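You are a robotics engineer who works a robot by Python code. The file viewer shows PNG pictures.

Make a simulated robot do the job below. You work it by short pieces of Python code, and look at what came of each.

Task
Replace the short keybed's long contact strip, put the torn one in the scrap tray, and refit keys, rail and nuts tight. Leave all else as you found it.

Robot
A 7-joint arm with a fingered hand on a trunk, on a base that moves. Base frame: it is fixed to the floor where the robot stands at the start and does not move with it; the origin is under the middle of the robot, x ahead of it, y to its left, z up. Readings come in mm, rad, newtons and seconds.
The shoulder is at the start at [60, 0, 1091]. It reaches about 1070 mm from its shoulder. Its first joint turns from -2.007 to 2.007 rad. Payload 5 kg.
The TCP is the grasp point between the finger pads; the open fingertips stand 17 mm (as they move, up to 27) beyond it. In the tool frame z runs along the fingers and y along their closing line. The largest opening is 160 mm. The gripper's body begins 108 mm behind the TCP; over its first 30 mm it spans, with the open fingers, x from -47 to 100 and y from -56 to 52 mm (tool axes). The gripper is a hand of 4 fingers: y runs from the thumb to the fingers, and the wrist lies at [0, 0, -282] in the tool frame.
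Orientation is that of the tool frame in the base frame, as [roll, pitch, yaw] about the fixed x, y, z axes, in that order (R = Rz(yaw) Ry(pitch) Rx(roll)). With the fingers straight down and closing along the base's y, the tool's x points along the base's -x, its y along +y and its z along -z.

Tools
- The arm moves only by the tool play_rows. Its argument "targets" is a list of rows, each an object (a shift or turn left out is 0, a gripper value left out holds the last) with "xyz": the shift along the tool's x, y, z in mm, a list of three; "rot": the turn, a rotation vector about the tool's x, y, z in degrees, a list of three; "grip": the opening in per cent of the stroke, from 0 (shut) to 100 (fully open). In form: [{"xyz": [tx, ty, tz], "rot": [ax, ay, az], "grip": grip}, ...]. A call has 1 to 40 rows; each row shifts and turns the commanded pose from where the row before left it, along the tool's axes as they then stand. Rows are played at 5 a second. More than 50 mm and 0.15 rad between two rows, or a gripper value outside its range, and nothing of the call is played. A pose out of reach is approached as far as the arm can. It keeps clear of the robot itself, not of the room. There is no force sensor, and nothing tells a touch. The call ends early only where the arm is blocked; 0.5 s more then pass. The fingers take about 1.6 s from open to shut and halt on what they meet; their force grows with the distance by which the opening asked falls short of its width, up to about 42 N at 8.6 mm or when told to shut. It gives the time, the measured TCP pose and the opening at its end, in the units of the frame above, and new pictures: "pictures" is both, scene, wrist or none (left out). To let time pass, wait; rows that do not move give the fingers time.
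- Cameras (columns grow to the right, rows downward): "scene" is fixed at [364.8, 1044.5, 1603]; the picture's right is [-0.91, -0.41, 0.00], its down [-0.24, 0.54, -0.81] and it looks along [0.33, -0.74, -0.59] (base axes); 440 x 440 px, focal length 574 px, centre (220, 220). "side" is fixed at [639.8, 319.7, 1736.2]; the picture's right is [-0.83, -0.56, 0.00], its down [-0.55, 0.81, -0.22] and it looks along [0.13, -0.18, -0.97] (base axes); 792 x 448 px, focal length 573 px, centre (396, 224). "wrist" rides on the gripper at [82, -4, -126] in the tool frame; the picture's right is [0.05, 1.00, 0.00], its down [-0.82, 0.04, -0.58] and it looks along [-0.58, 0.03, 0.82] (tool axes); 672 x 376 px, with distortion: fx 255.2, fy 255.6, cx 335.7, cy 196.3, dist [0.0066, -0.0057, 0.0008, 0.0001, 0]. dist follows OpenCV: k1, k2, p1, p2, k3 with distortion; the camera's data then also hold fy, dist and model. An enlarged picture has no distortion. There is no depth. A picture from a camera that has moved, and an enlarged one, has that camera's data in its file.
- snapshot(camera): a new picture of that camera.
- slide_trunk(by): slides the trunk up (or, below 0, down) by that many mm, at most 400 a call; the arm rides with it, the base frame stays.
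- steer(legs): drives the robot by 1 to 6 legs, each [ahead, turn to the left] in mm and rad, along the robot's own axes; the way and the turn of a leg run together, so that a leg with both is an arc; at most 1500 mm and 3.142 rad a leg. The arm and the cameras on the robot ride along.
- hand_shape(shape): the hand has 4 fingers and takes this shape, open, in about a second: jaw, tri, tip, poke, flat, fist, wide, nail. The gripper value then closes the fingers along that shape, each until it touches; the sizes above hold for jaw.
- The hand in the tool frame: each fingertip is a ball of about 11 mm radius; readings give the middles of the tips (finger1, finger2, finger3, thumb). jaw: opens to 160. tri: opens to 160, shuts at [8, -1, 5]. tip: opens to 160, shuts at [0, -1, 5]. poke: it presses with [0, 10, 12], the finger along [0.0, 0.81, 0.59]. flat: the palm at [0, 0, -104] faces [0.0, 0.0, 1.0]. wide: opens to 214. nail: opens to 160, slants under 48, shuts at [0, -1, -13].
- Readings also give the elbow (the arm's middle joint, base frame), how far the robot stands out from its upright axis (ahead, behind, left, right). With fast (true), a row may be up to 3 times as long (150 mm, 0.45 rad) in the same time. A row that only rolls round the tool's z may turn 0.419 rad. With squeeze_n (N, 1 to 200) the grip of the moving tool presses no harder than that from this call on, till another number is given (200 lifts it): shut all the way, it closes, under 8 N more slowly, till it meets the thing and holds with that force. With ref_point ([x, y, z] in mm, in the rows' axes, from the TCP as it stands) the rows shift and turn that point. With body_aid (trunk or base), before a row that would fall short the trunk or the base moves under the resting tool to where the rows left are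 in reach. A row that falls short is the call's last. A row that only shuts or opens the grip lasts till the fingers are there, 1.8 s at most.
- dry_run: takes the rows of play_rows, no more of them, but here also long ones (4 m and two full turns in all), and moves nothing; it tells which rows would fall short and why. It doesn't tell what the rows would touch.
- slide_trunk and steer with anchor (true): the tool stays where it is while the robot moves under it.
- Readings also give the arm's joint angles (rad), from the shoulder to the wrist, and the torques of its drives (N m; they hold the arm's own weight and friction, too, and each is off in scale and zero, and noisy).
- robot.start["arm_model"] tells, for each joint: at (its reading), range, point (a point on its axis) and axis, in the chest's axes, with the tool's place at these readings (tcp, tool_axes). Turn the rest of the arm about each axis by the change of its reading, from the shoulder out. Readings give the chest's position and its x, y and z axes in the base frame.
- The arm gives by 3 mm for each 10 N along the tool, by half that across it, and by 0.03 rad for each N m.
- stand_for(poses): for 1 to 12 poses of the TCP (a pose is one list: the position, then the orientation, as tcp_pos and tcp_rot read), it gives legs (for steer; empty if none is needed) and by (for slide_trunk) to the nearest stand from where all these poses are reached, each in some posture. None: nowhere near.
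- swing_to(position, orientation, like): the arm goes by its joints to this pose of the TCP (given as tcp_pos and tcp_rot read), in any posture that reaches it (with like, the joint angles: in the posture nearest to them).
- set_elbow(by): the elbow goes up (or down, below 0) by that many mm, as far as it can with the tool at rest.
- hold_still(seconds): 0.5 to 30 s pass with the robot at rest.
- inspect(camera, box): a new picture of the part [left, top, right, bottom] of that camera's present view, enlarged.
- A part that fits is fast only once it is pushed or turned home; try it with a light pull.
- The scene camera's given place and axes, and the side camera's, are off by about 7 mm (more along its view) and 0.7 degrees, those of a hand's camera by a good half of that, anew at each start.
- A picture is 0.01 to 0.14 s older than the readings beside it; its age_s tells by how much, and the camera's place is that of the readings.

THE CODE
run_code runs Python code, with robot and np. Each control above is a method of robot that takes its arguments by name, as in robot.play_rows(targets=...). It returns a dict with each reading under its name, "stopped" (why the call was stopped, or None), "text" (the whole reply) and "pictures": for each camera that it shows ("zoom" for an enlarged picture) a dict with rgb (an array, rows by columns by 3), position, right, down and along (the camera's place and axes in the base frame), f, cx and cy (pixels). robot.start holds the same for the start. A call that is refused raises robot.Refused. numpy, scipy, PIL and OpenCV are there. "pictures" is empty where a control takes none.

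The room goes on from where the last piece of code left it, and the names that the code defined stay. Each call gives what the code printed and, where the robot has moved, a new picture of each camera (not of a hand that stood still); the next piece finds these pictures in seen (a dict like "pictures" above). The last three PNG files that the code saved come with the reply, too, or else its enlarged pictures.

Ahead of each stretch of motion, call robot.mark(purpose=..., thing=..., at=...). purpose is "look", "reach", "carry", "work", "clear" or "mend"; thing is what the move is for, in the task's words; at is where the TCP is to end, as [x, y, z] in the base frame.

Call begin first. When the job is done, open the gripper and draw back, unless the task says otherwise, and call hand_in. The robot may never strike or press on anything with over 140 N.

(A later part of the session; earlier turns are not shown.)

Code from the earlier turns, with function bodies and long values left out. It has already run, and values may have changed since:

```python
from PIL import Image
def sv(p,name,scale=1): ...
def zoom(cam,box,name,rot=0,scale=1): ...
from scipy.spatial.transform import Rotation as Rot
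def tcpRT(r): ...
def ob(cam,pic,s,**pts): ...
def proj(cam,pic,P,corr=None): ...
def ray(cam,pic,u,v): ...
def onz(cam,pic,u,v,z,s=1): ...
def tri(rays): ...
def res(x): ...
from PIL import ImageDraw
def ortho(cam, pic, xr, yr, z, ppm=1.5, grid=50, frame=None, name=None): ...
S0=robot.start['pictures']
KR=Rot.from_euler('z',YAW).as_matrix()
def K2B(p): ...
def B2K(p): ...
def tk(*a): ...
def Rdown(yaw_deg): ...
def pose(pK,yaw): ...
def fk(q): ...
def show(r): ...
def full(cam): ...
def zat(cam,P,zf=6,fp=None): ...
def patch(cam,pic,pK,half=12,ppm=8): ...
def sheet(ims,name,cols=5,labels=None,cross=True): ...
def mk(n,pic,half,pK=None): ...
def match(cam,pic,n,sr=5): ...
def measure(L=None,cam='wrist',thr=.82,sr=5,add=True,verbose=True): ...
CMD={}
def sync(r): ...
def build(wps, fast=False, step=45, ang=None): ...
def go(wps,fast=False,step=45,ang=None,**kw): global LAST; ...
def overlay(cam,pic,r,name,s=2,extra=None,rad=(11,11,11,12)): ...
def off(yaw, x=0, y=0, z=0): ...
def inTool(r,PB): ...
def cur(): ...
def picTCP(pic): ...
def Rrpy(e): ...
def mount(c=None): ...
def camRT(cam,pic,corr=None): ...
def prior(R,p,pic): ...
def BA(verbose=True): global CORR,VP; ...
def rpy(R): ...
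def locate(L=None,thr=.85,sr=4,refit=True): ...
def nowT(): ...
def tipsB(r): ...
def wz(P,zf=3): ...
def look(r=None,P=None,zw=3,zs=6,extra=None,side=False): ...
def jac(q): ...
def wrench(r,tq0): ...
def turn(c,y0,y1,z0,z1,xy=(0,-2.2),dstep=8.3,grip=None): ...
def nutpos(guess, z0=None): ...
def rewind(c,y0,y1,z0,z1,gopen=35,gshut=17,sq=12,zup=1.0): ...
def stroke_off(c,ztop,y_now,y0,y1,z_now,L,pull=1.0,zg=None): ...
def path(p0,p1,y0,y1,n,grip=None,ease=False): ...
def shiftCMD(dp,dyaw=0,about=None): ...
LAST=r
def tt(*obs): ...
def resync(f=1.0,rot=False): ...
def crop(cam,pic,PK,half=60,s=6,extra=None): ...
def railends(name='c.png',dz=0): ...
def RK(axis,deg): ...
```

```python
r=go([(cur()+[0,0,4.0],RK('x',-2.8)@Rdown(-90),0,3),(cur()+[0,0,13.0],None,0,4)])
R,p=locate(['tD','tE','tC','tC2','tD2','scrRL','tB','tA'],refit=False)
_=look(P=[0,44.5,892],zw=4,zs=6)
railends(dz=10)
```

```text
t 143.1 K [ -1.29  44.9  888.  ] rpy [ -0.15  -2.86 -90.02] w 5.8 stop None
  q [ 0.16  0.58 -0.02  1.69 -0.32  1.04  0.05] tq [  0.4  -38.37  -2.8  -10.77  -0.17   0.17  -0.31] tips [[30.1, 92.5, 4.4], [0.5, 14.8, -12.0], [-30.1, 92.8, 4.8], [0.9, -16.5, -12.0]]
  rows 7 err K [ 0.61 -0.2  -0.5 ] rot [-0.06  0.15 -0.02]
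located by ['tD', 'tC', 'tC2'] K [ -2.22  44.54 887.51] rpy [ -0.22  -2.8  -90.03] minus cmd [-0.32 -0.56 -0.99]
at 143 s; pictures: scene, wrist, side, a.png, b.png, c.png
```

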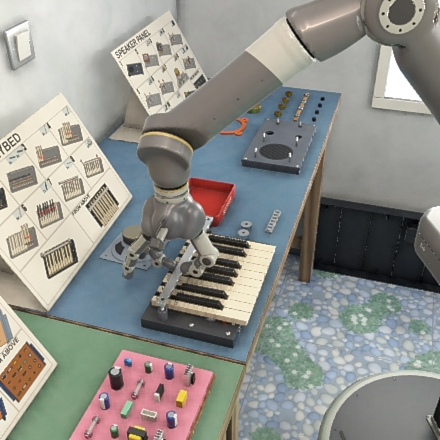

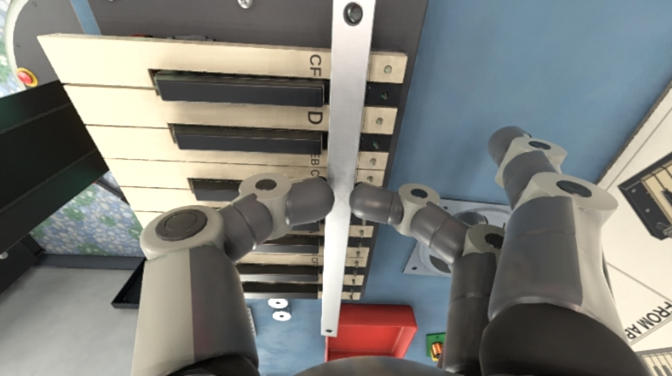

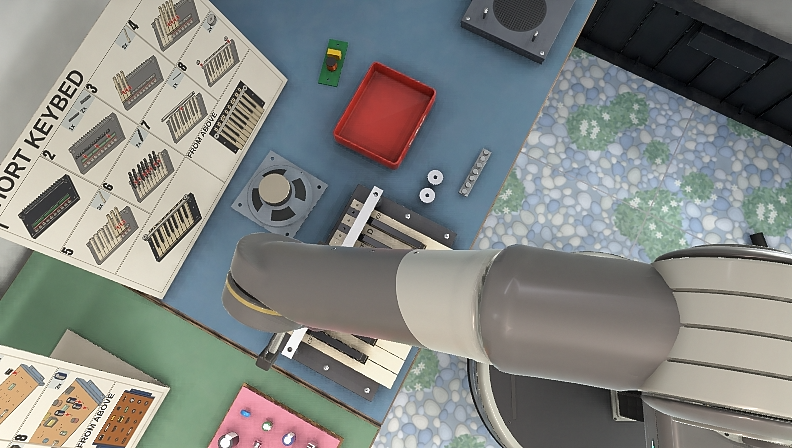

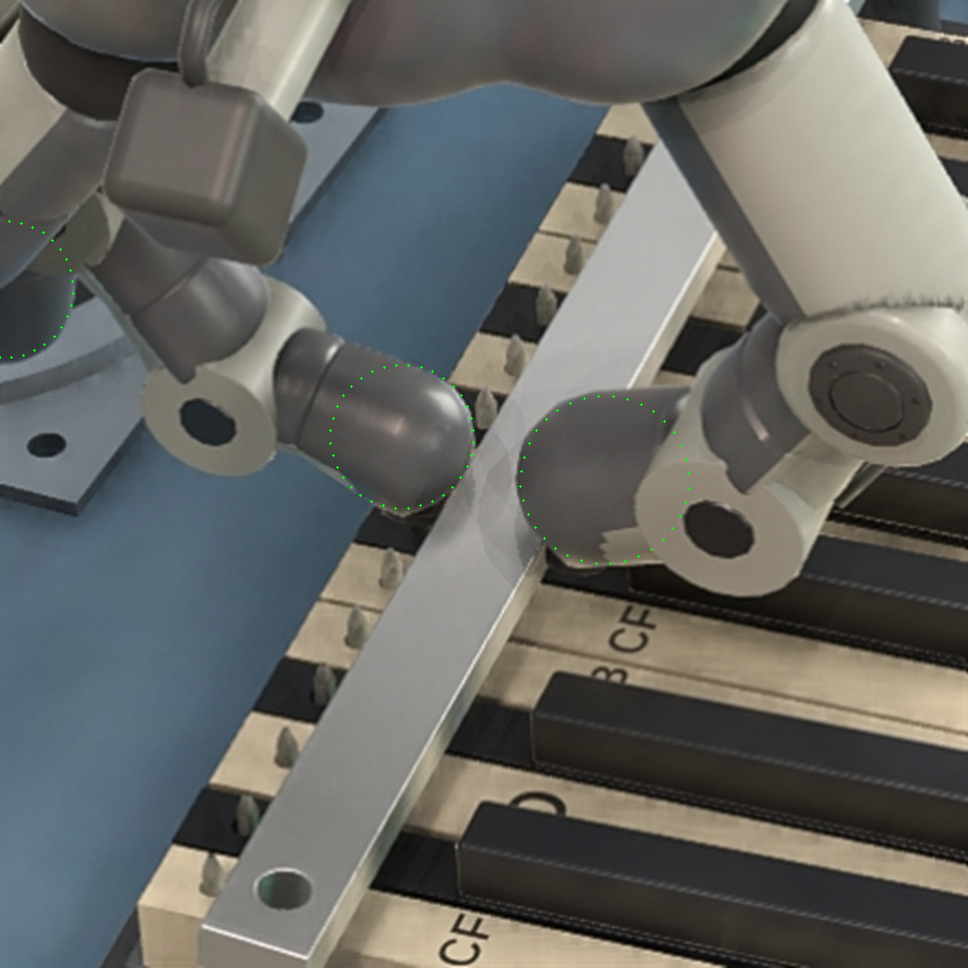

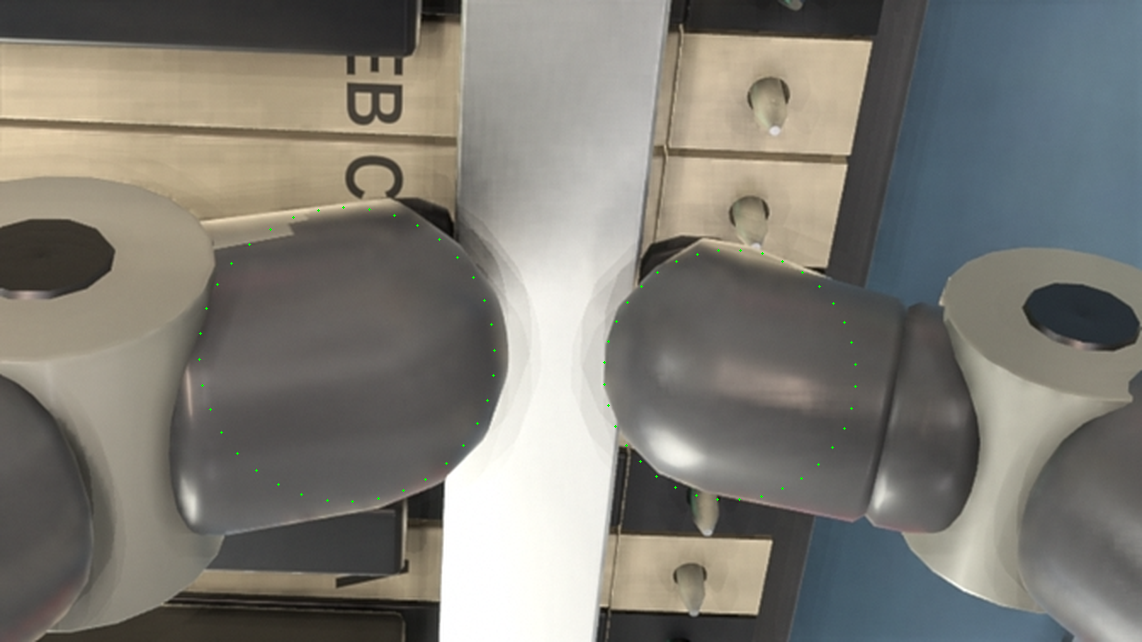

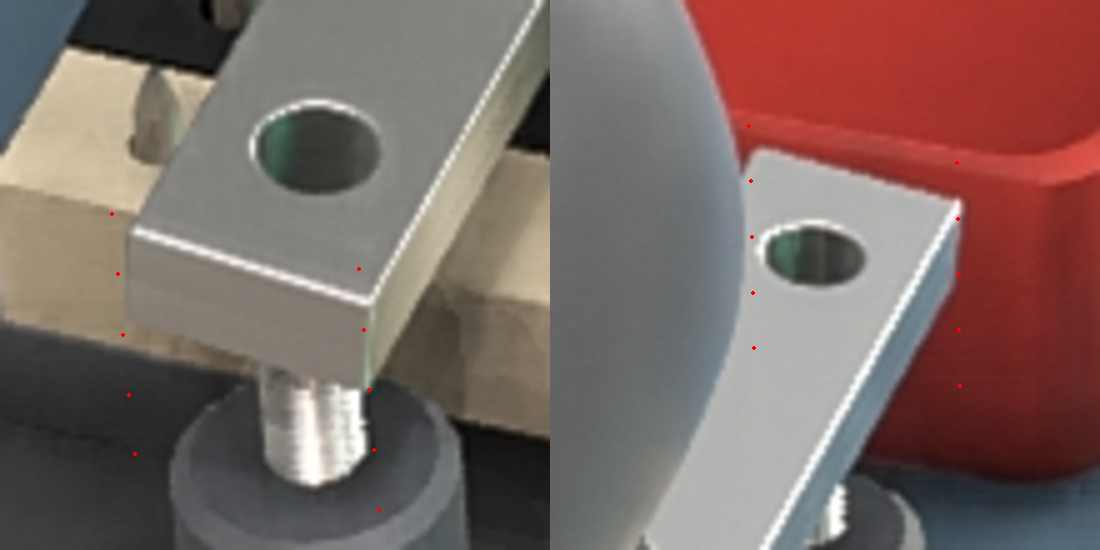

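```python
from scipy.spatial.transform import Slerp
def smooth(pts,Rs,n,grips=None):
    # eased path through K points (rounded corners), orientation eased from Rs[0] to Rs[1] within fraction Rs[2]
    from scipy.ndimage import gaussian_filter1d
    pts=np.array(pts,float); L=np.r_[0,np.cumsum(np.linalg.norm(np.diff(pts,axis=0),axis=1))]
    ss=np.linspace(0,L[-1],400); P=np.stack([np.interp(ss,L,pts[:,k]) for k in range(3)],1)
    sig=min(12/L[-1]*400,30); pad=int(4*sig)+1
    E=np.vstack([2*P[0]-P[pad:0:-1],P,2*P[-1]-P[-2:-pad-2:-1]]); P=gaussian_filter1d(E,sig,axis=0)[pad:-pad]
    t=np.arange(1,n+1)/n; s=0.25*t+0.75*(3*t**2-2*t**3)
    sl=Slerp([0,1],Rot.from_matrix([Rs[0],Rs[1]])); a,b=Rs[2] if len(Rs)>2 else (0,1); W=[]
    for i,si in enumerate(s):
        f=np.clip((t[i]-a)/(b-a),0,1); f=0.6*f+0.4*(3*f**2-2*f**3)
        g=None if grips is None else float(np.interp(t[i],*grips))
        W.append((np.array([np.interp(si*L[-1],ss,P[:,k]) for k in range(3)]),sl(f).as_matrix(),g,1))
    W[-1]=(pts[-1],W[-1][1],W[-1][2],1)
    return W
def Rt(axis,deg): return Rot.from_euler(axis,deg,degrees=True).as_matrix()
tilt=Rdown(-90).T@RK('x',-3.4)@Rdown(-90)
Rr=Rdown(0)@Rt('x',-8)@tilt
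p0=cur()
W=smooth([p0,p0+[0,0,32],[-45,-330,915],[-58,-408,895],[-58,-410,840]],(CMD['R'],Rr,(0.18,0.85)),26)
r=go(W)
_=look(zw=1.5,zs=3,side=3)
```

```text
t 148.6 K [ -57.29 -411.19  839.4 ] rpy [ 8.11 -3.38 -0.45] w 0.1 stop None
  q [ 1.28  0.69  0.24  1.67 -0.26  0.96 -2.43] tq [  0.47 -38.95  -1.02  -9.94   0.18   0.25  -0.19] tips [[29.4, 94.0, 4.1], [0.3, 8.1, -14.8], [-30.5, 93.5, 4.2], [0.5, -9.6, -14.5]]
  rows 26 err K [ 0.71 -1.19 -0.6 ] rot [ 0.1  -0.01  0.03]
at 149 s; pictures: scene, wrist, side, a.png, b.png, c.png
```

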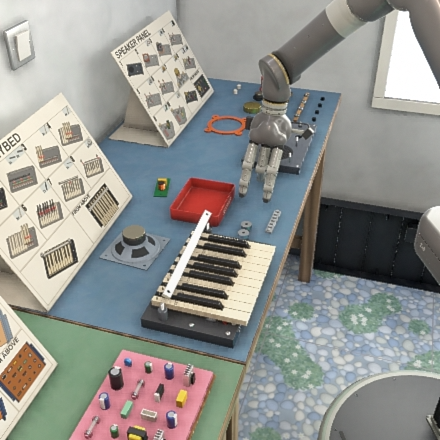

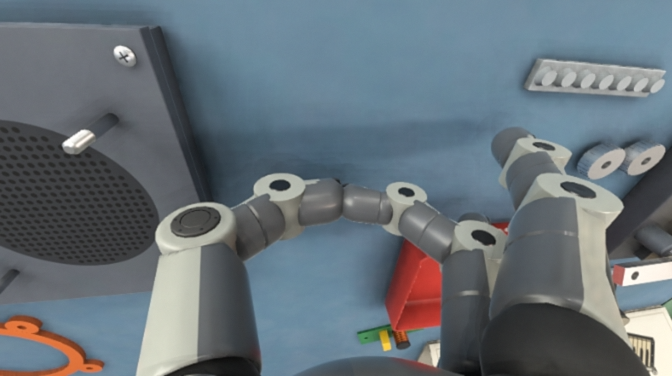

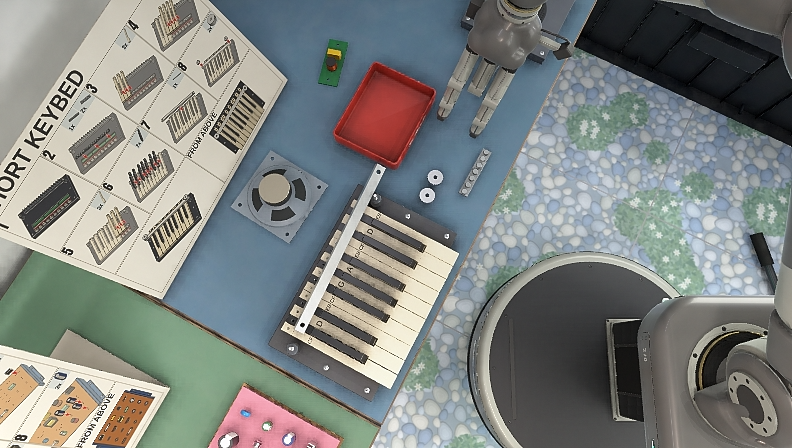

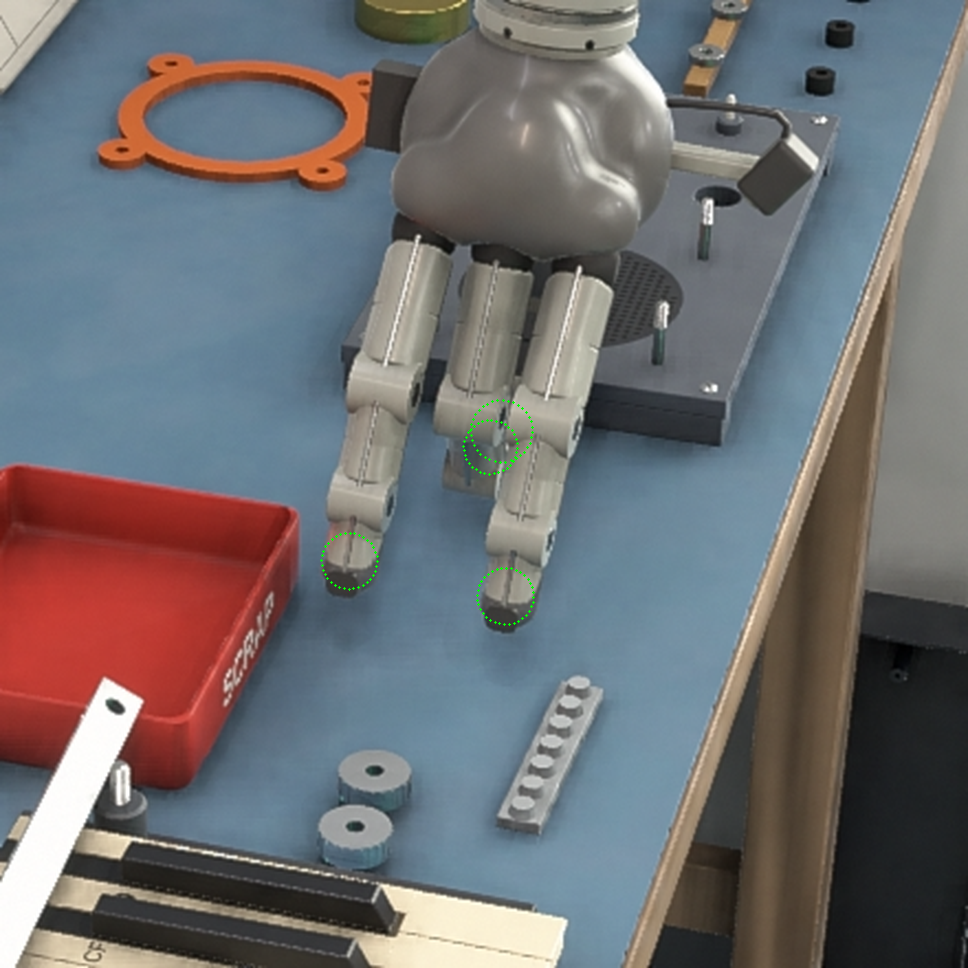

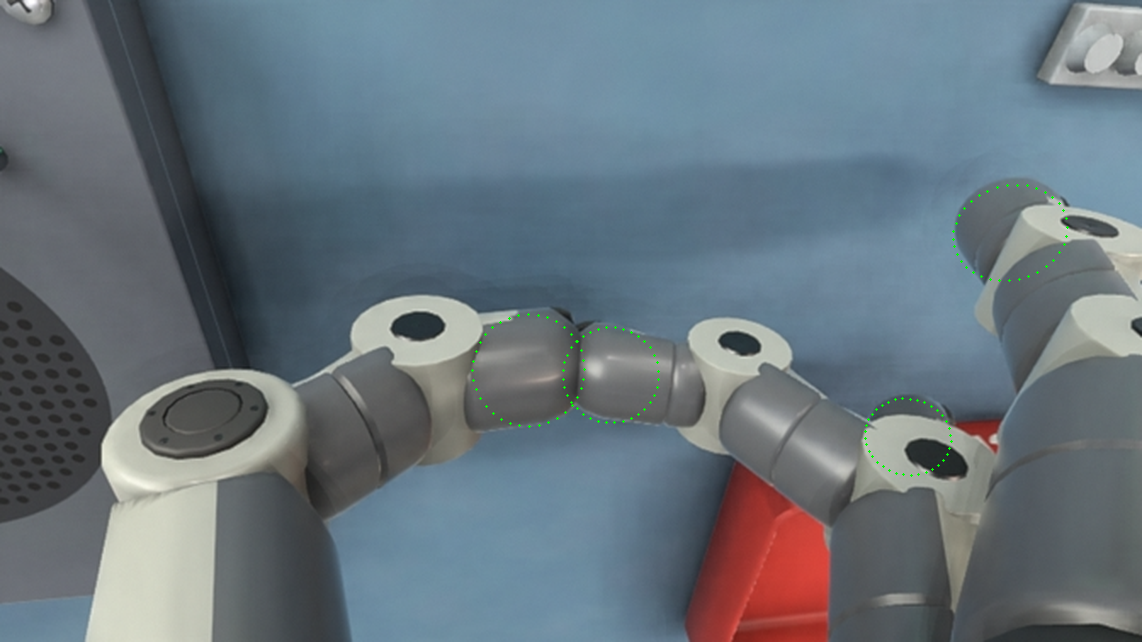

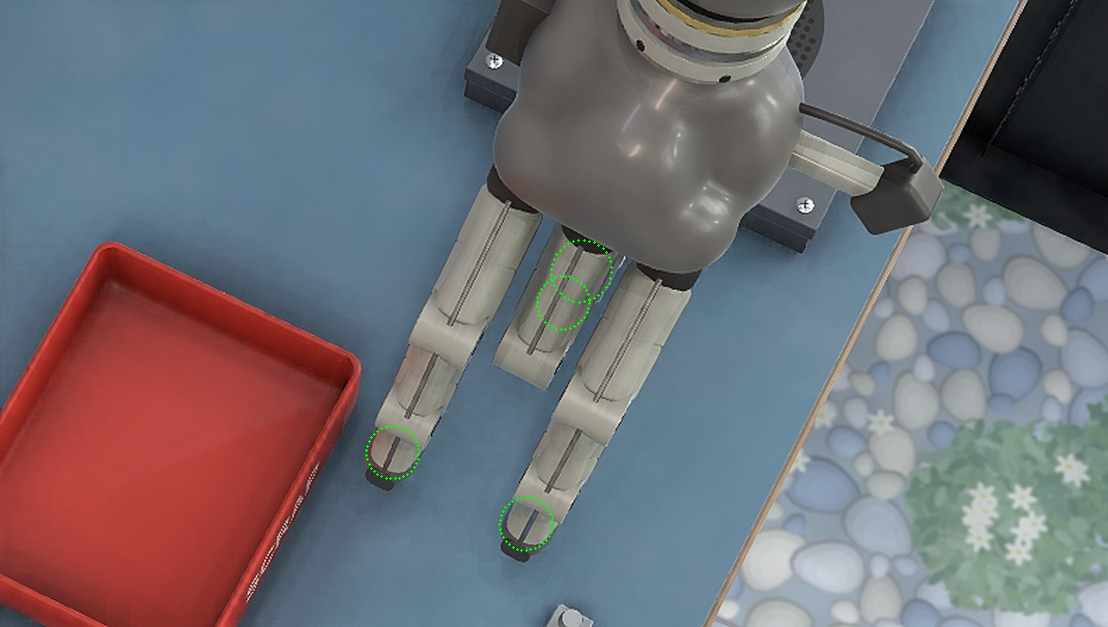

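```python
zA=robot.inspect(camera='side',box=[255,155,480,400])['pictures']['zoom']
zB=robot.inspect(camera='side',box=[290,160,420,290])['pictures']['zoom']
zC=robot.inspect(camera='side',box=[255,255,385,370])['pictures']['zoom']
i1=ortho('side',zB,(-60,50),(-190,10),876,4,grid=10,frame=K2B); i2=ortho('side',zC,(-60,50),(-20,150),876,4,grid=10,frame=K2B)
sheet([np.asarray(i2),np.asarray(i1)],'a.png',1,cross=False)
sA=zoom('scene',[135,250,225,340],'b.png',0,2.2); sB=zoom('scene',[160,195,250,285],'c.png',0,2.2)
```

```text
at 149 s; pictures: a.png, b.png, c.png
```

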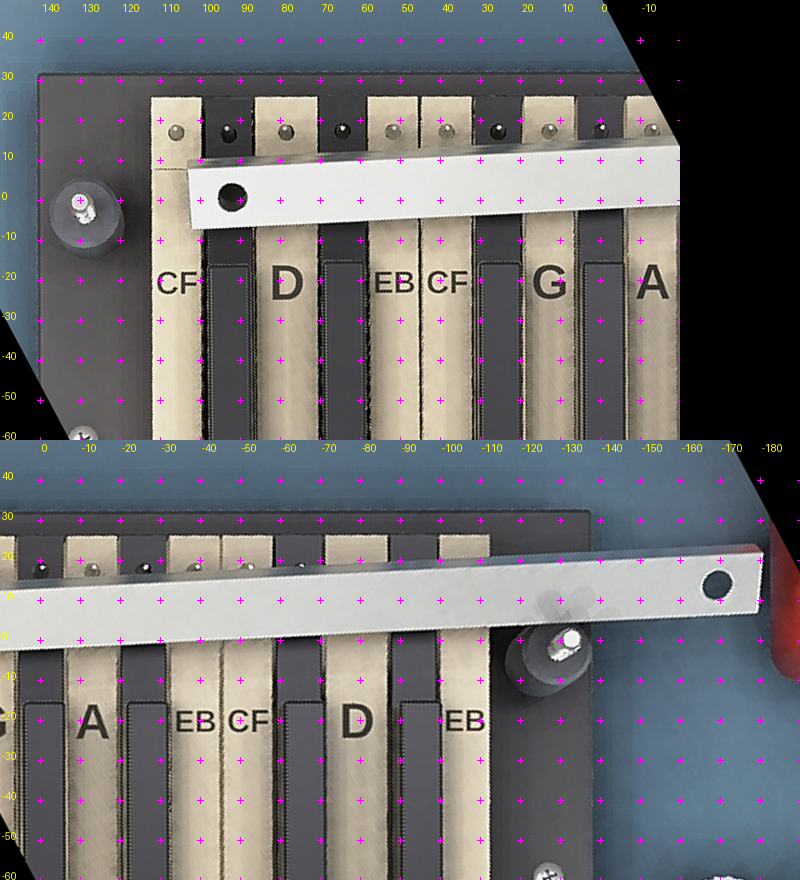

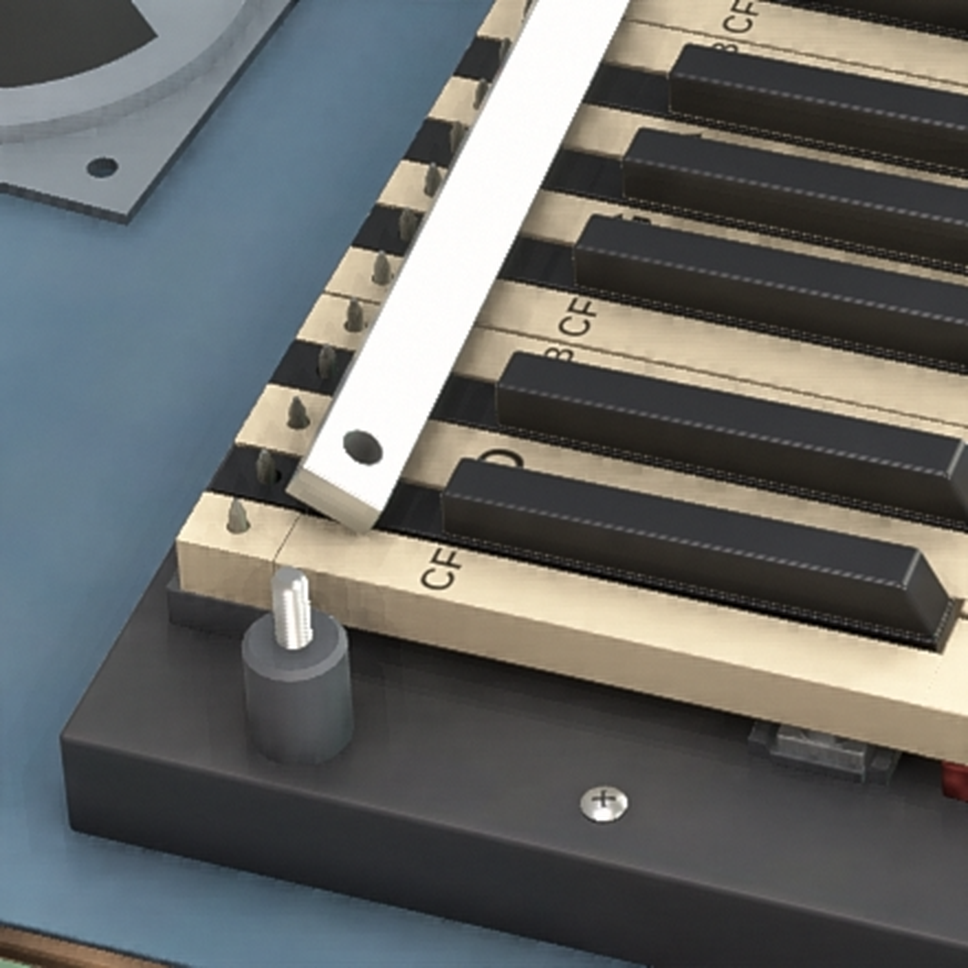

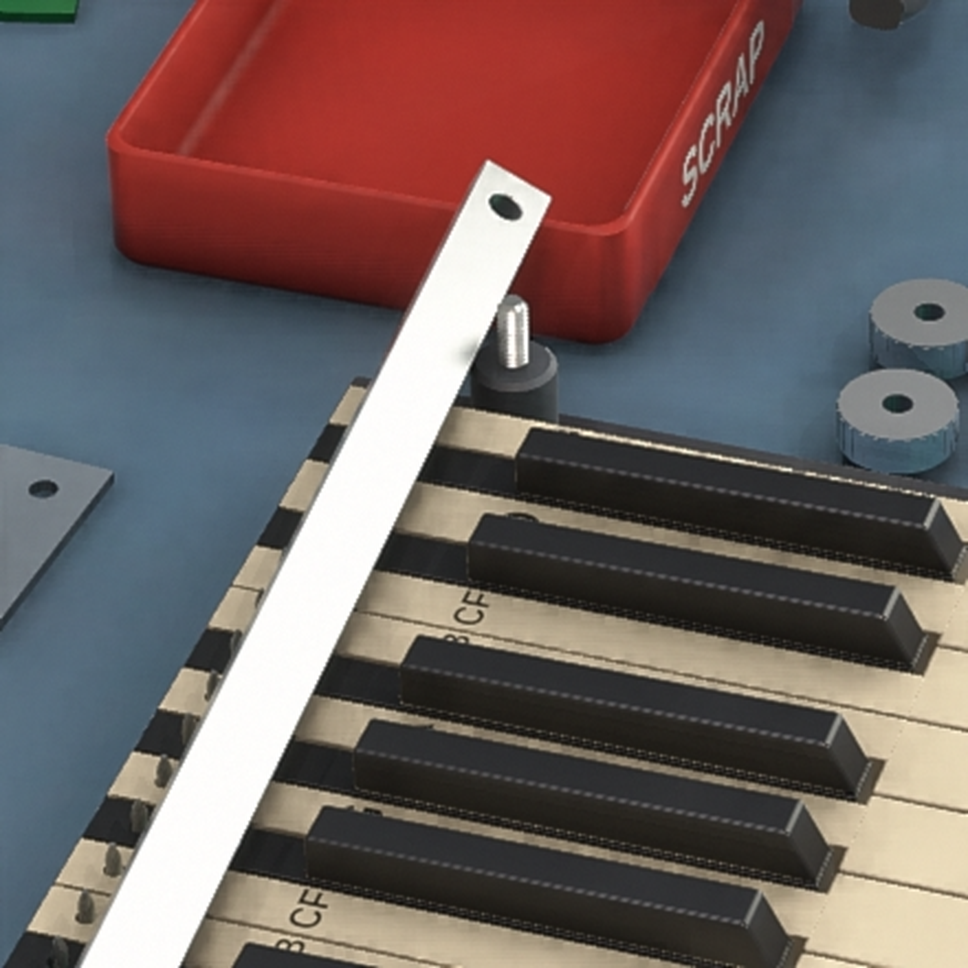

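```python
def tK(*obs): return B2K(tri([ray(c,pic,u/s,v/s) for c,pic,s,u,v in obs]))
print('magnet top',tK(('side',S0['side'],1,274.5,187.5),('scene',S0['scene'],1,134,231.5)))
def sray(pic,pK): return ray('side',pic,*proj('side',pic,K2B(pK)))
def t2(pic,pK,spic,u,v,s=2.2): return B2K(tri([sray(pic,pK),ray('scene',spic,u/s,v/s)]))
hL=t2(zC,[(50-197/4),150-232.5/4,876],sA,362,446); hR=t2(zB,[50-(585-440)/4,10-717/4,876],sB,506,206)
print('holes',hL,hR,np.linalg.norm(hL-hR))
print('L front top',t2(zC,[50-228/4,150-192/4,876],sA,379,511),'L rear top',t2(zC,[50-167/4,150-188/4,876],sA,301,464))
print('R front top',t2(zB,[50-172/4,10-759/4,876],sB,551,199),'R rear top',t2(zB,[50-112/4,10-763/4,876],sB,487,161))
zs=zat('scene',K2B([150,-70,845]),4); sv(zs,'a.png',2)
zs=zat('scene',K2B([100,170,820]),4); overlay('scene',zs,None,'b.png',2,[[u,v,820] for u in (50,90,130) for v in (160,165,170,175,180)])
zs=zat('side',K2B([100,170,820]),4); overlay('side',zs,None,'c.png',1.4,[[u,v,820] for u in (50,90,130) for v in (160,165,170,175,180)])
```

```text
magnet top [148.4  -72.56 865.53]
holes [  1.03  91.93 874.68] [  13.87 -169.64  874.66] 261.89347669529434
L front top [ -6.05 102.27 870.52] L rear top [  7.83 102.89 878.23]
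R front top [   8.01 -181.55  869.75] R rear top [  21.63 -180.38  877.37]
at 149 s; pictures: a.png, b.png, c.png
```

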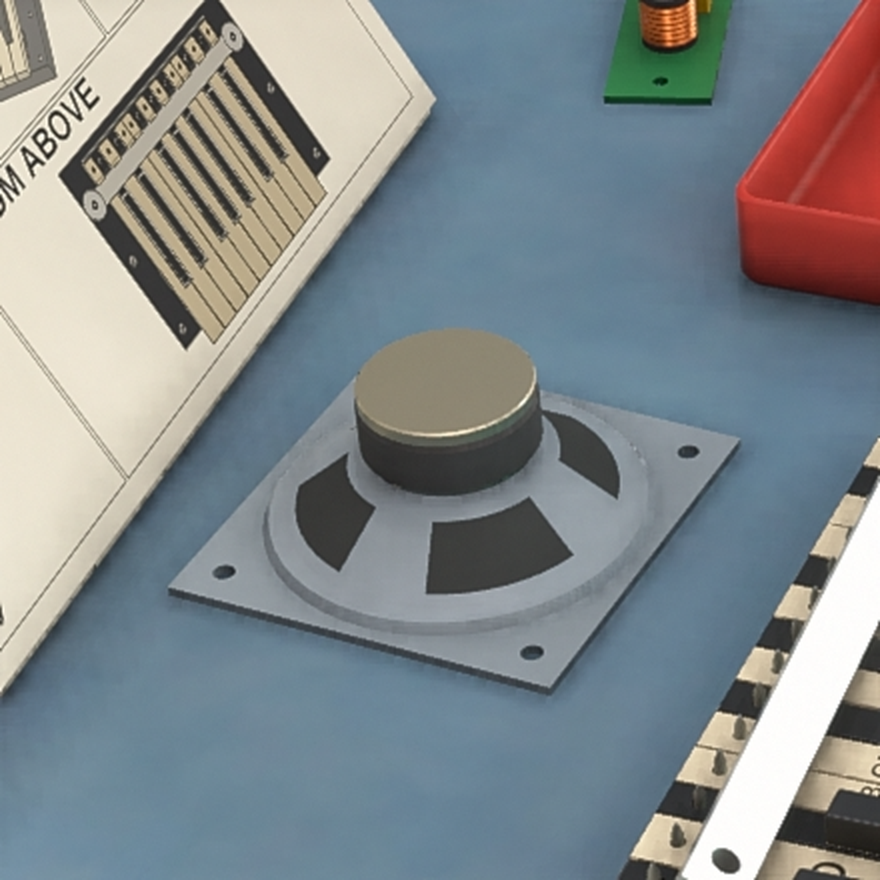

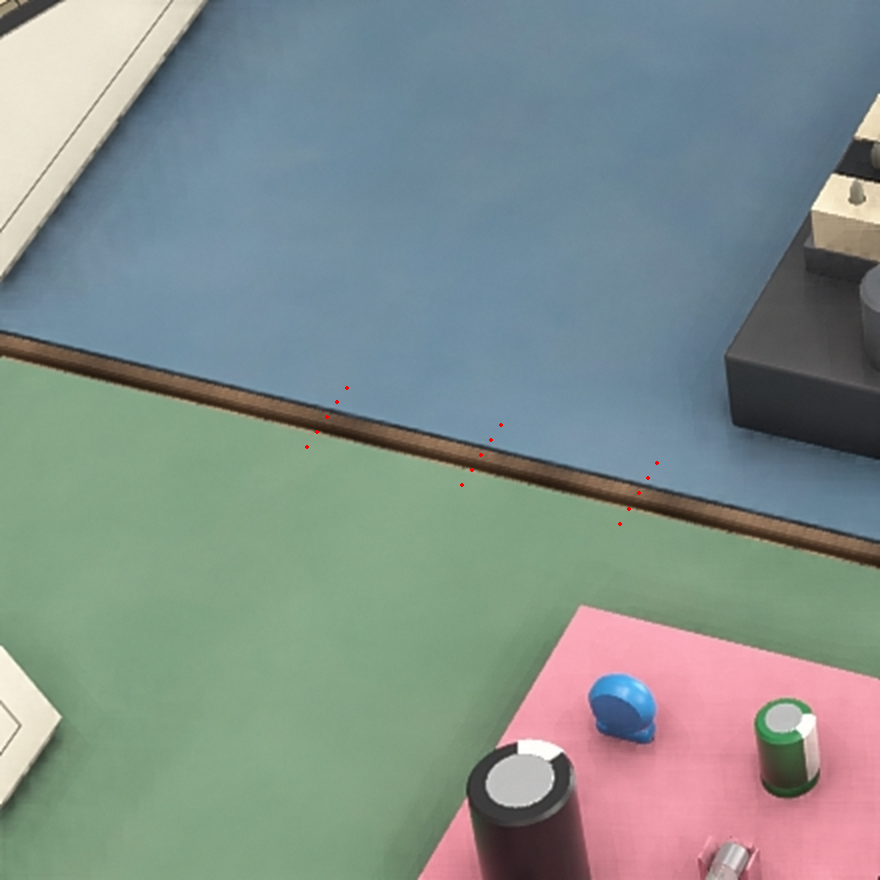

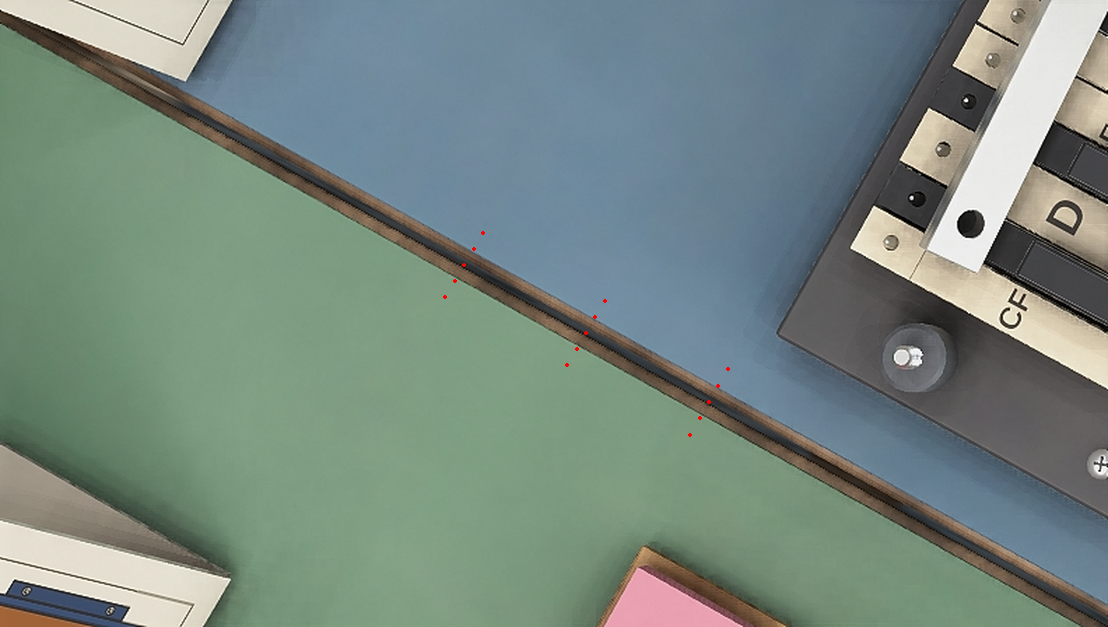

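```python
robot.mark(purpose='mend',thing='rail',at=list(K2B([17,-168,859]).round()))
PM=np.array([0,-1,-13.])   # middle between the nail-pinch balls, tool frame
def at(PK,R,pt): return np.array(PK,float)-KR.T@R@np.array(pt,float)
Re=Rdown(-87.2)@Rt('x',-10)
tg=at([15.5,-168,871.6],Re,PM); print(tg)
p0=cur()
W=smooth([p0,p0+[0,5,65],[-10,-230,915],tg+[0,0,45],tg+[0,0,14]],(CMD['R'],Re,(0.1,0.85)),15,grips=([0,0.4,1],[10,33,33]))
r=go(W,fast=True,squeeze_n=10)
R,p=locate(['tE2','tD2','tC2','tB','tA','scrRR','scrFR','kFR'],refit=False)
_=look(P=[15,-168,876],zw=2.5,zs=5)
```

```text
[  18.74 -167.84  858.97]
t 151.9 K [  18.69 -167.53  873.1 ] rpy [  9.72  -0.06 -87.32] w 31.2 stop None
  q [ 0.52  0.51 -0.09  1.88 -0.05  0.68 -0.44] tq [  0.59 -35.55  -2.67  -9.54   0.04  -0.36  -0.24] tips [[29.6, 124.9, -15.3], [0.3, 27.3, -12.0], [-30.1, 124.1, -14.7], [0.3, -29.2, -13.5]]
  rows 15 err K [-0.05  0.31  0.13] rot [-0.07  0.28 -0.12]
located by ['tE2'] K [  18.48 -168.48  872.85] rpy [  9.71  -0.12 -87.31] minus cmd [-0.26 -0.63 -0.12]
at 152 s; pictures: scene, wrist, side, a.png, b.png
```

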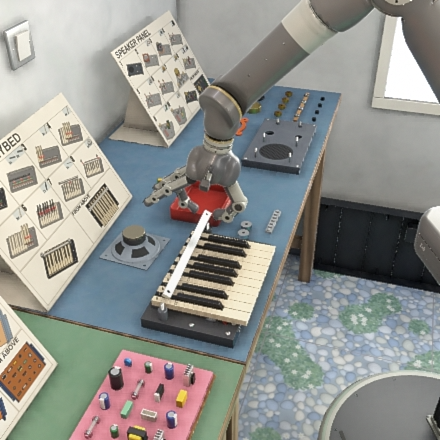

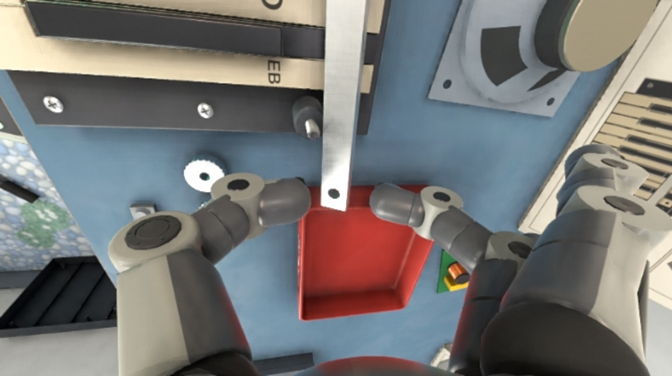

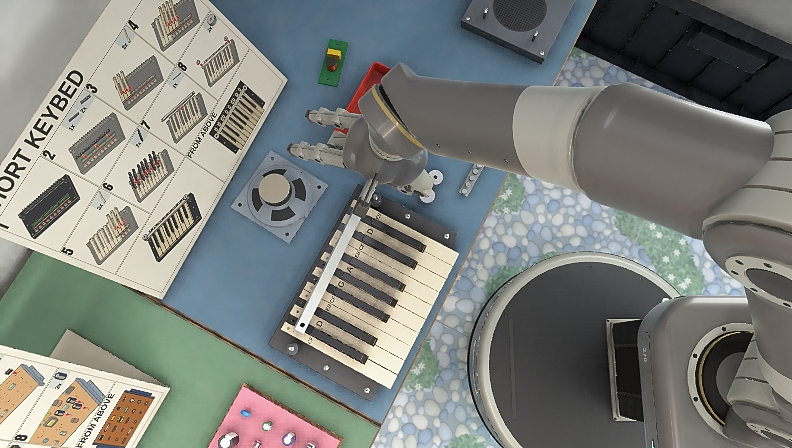

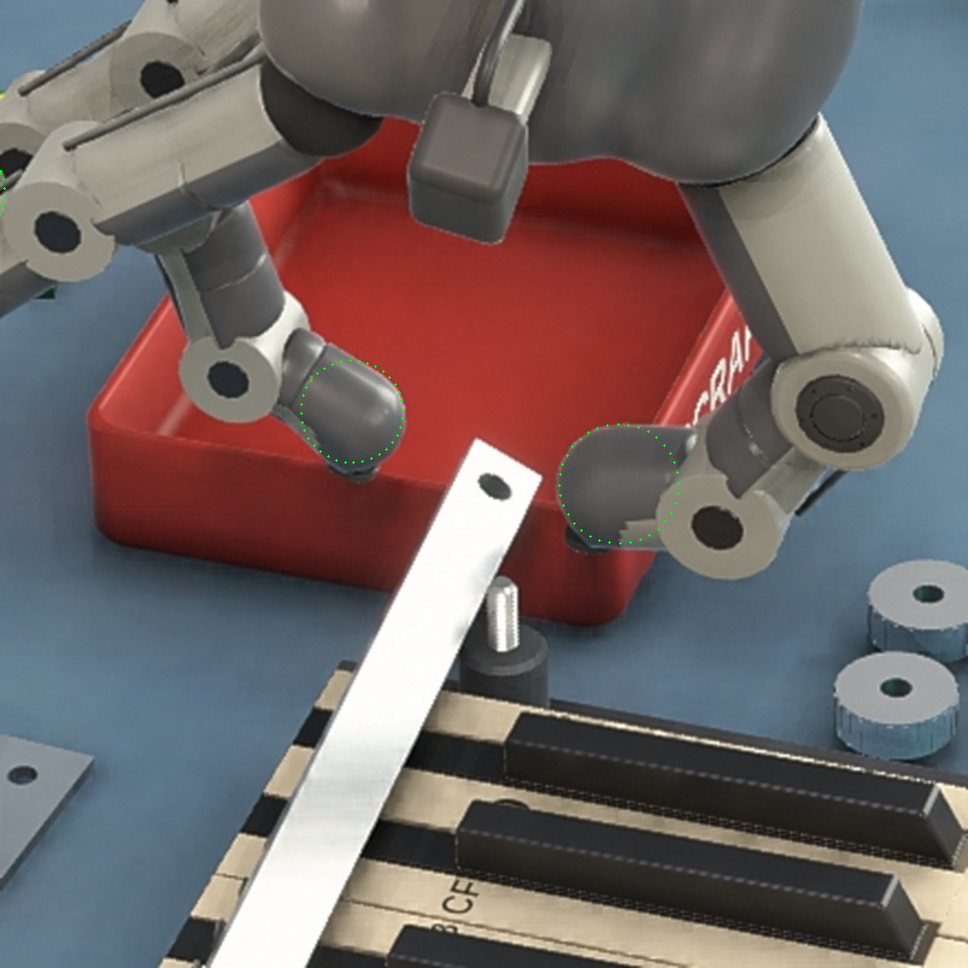

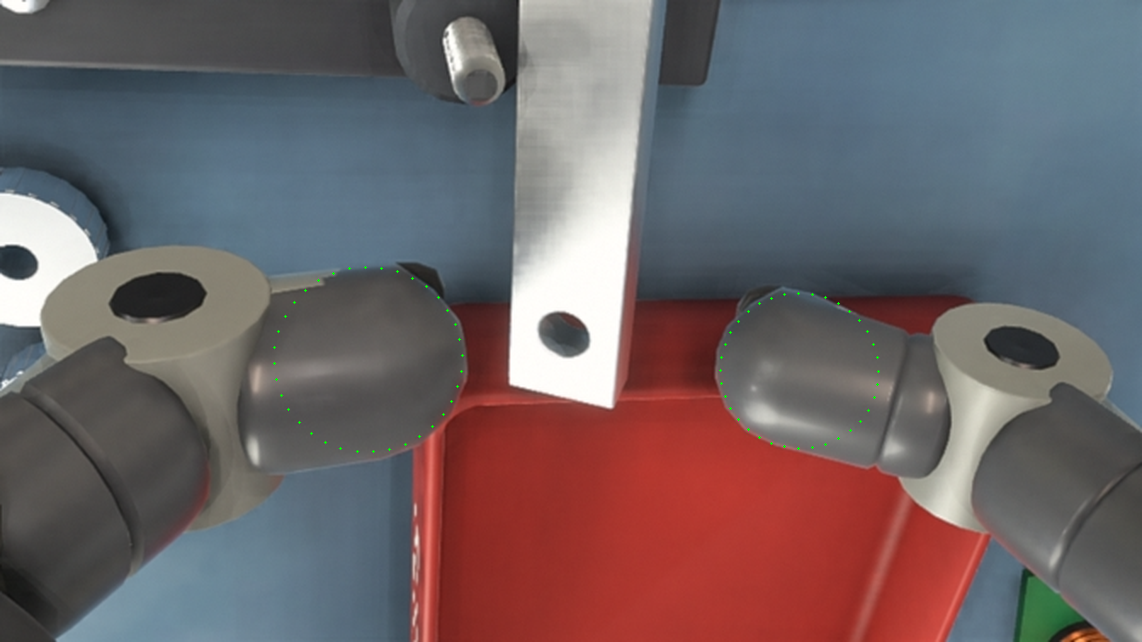

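```python
tg=at([15.3,-165,870.3],Re,PM)
r=go([(tg+[0,0,5],None,30,1),(tg,None,27,2),(None,None,0,1),(tg+[0,0,8],None,0,2)],squeeze_n=10)
_=look(P=[15,-165,878],zw=2.5,zs=5)
```

```text
t 154.4 K [  19.44 -164.49  863.4 ] rpy [  9.89   0.   -87.15] w 5.7 stop None
  q [ 0.51  0.52 -0.09  1.88 -0.04  0.66 -0.43] tq [  0.34 -34.77  -2.64 -10.28  -0.05  -0.25  -0.19] tips [[29.6, 110.6, -3.9], [0.8, 6.7, -15.8], [-30.5, 108.1, -1.6], [0.1, -15.4, -15.9]]
  rows 6 err K [ 0.9   0.35 -2.27] rot [-0.01  0.11  0.05]
at 154 s; pictures: scene, wrist, side, a.png, b.png
```

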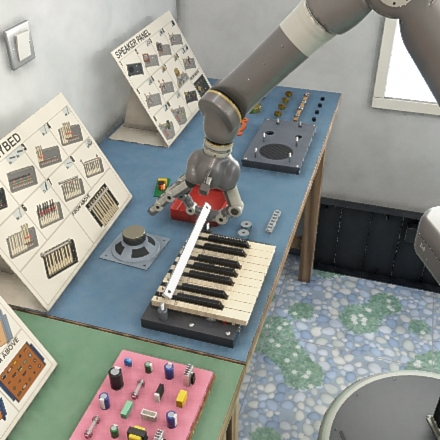

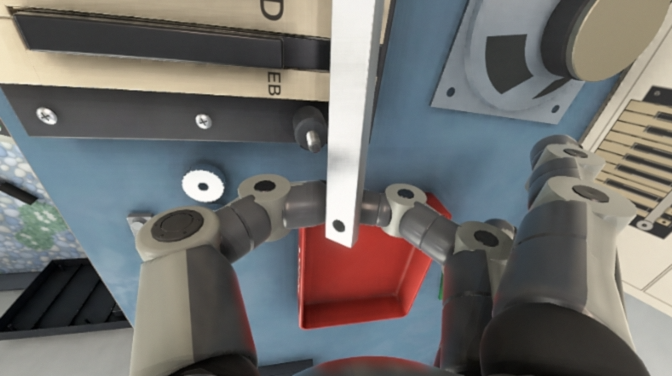

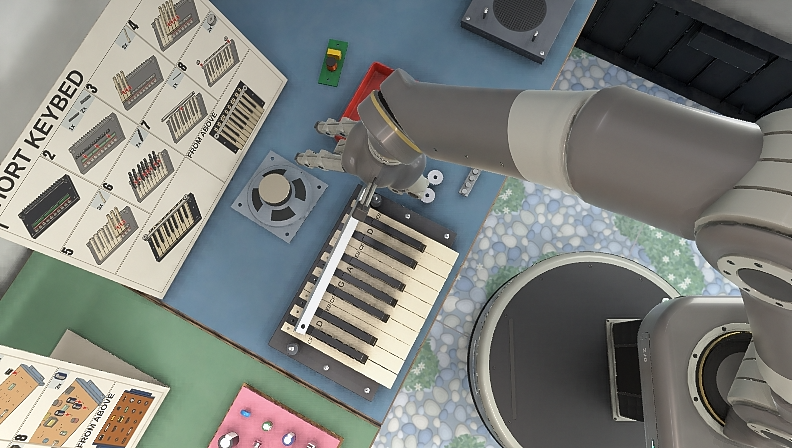

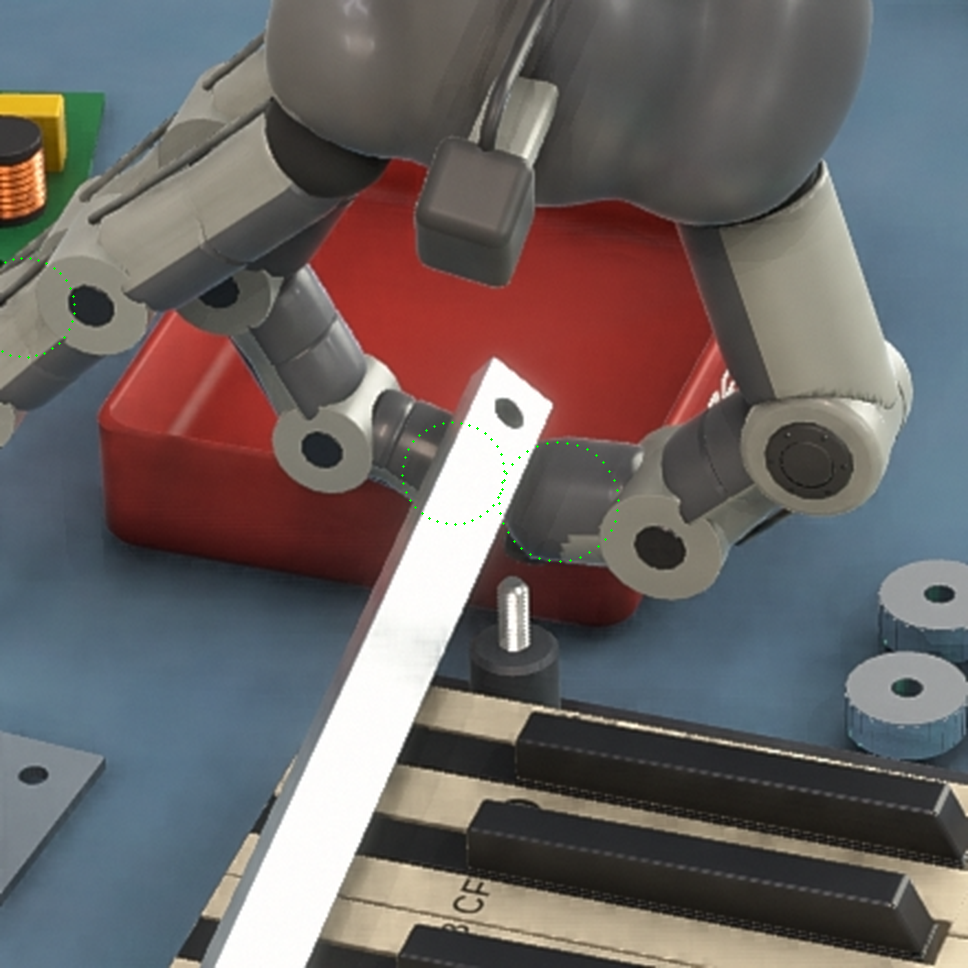

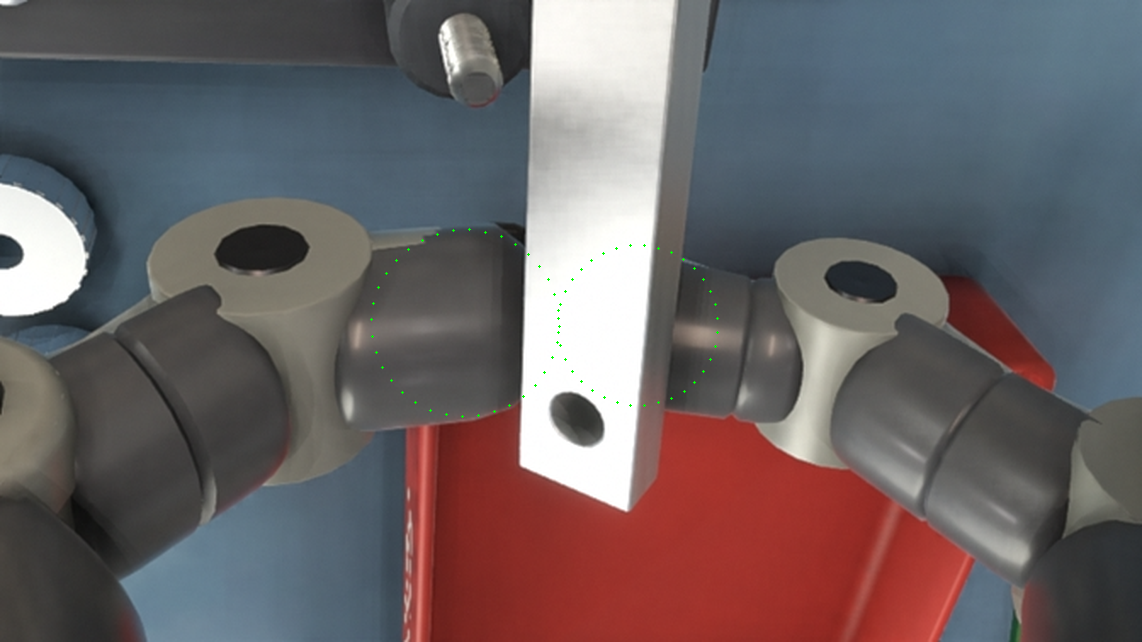

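```python
zB=robot.inspect(camera='side',box=[290,160,420,290])['pictures']['zoom']
zC=robot.inspect(camera='side',box=[255,255,385,370])['pictures']['zoom']
i1=ortho('side',zB,(-60,50),(-190,10),876,4,grid=10,frame=K2B); i2=ortho('side',zC,(-60,50),(-20,150),870,4,grid=10,frame=K2B)
sheet([np.asarray(i2),np.asarray(i1)],'c.png',1,cross=False)
a,b,c_=_
print('hole',tK(('wrist',b,1.7,577,418),('scene',a,2.2,509,412)))
print('FT',tK(('wrist',b,1.7,520,466),('scene',a,2.2,551,404)),'RT',tK(('wrist',b,1.7,628,511),('scene',a,2.2,495,358)))
print(B2K(tipsB(LAST)))
sA=zoom('scene',[135,250,225,340],'b.png',0,2.2)
```

```text
hole [  11.3  -163.85  897.64]
FT [   6.53 -176.04  892.55] RT [  17.37 -173.36  903.4 ]
[[ 125.76 -129.6   886.58]
 [  22.92 -163.56  880.51]
 [ 126.69 -189.73  883.94]
 [   1.2  -165.35  876.82]]
at 154 s; pictures: c.png, b.png
```

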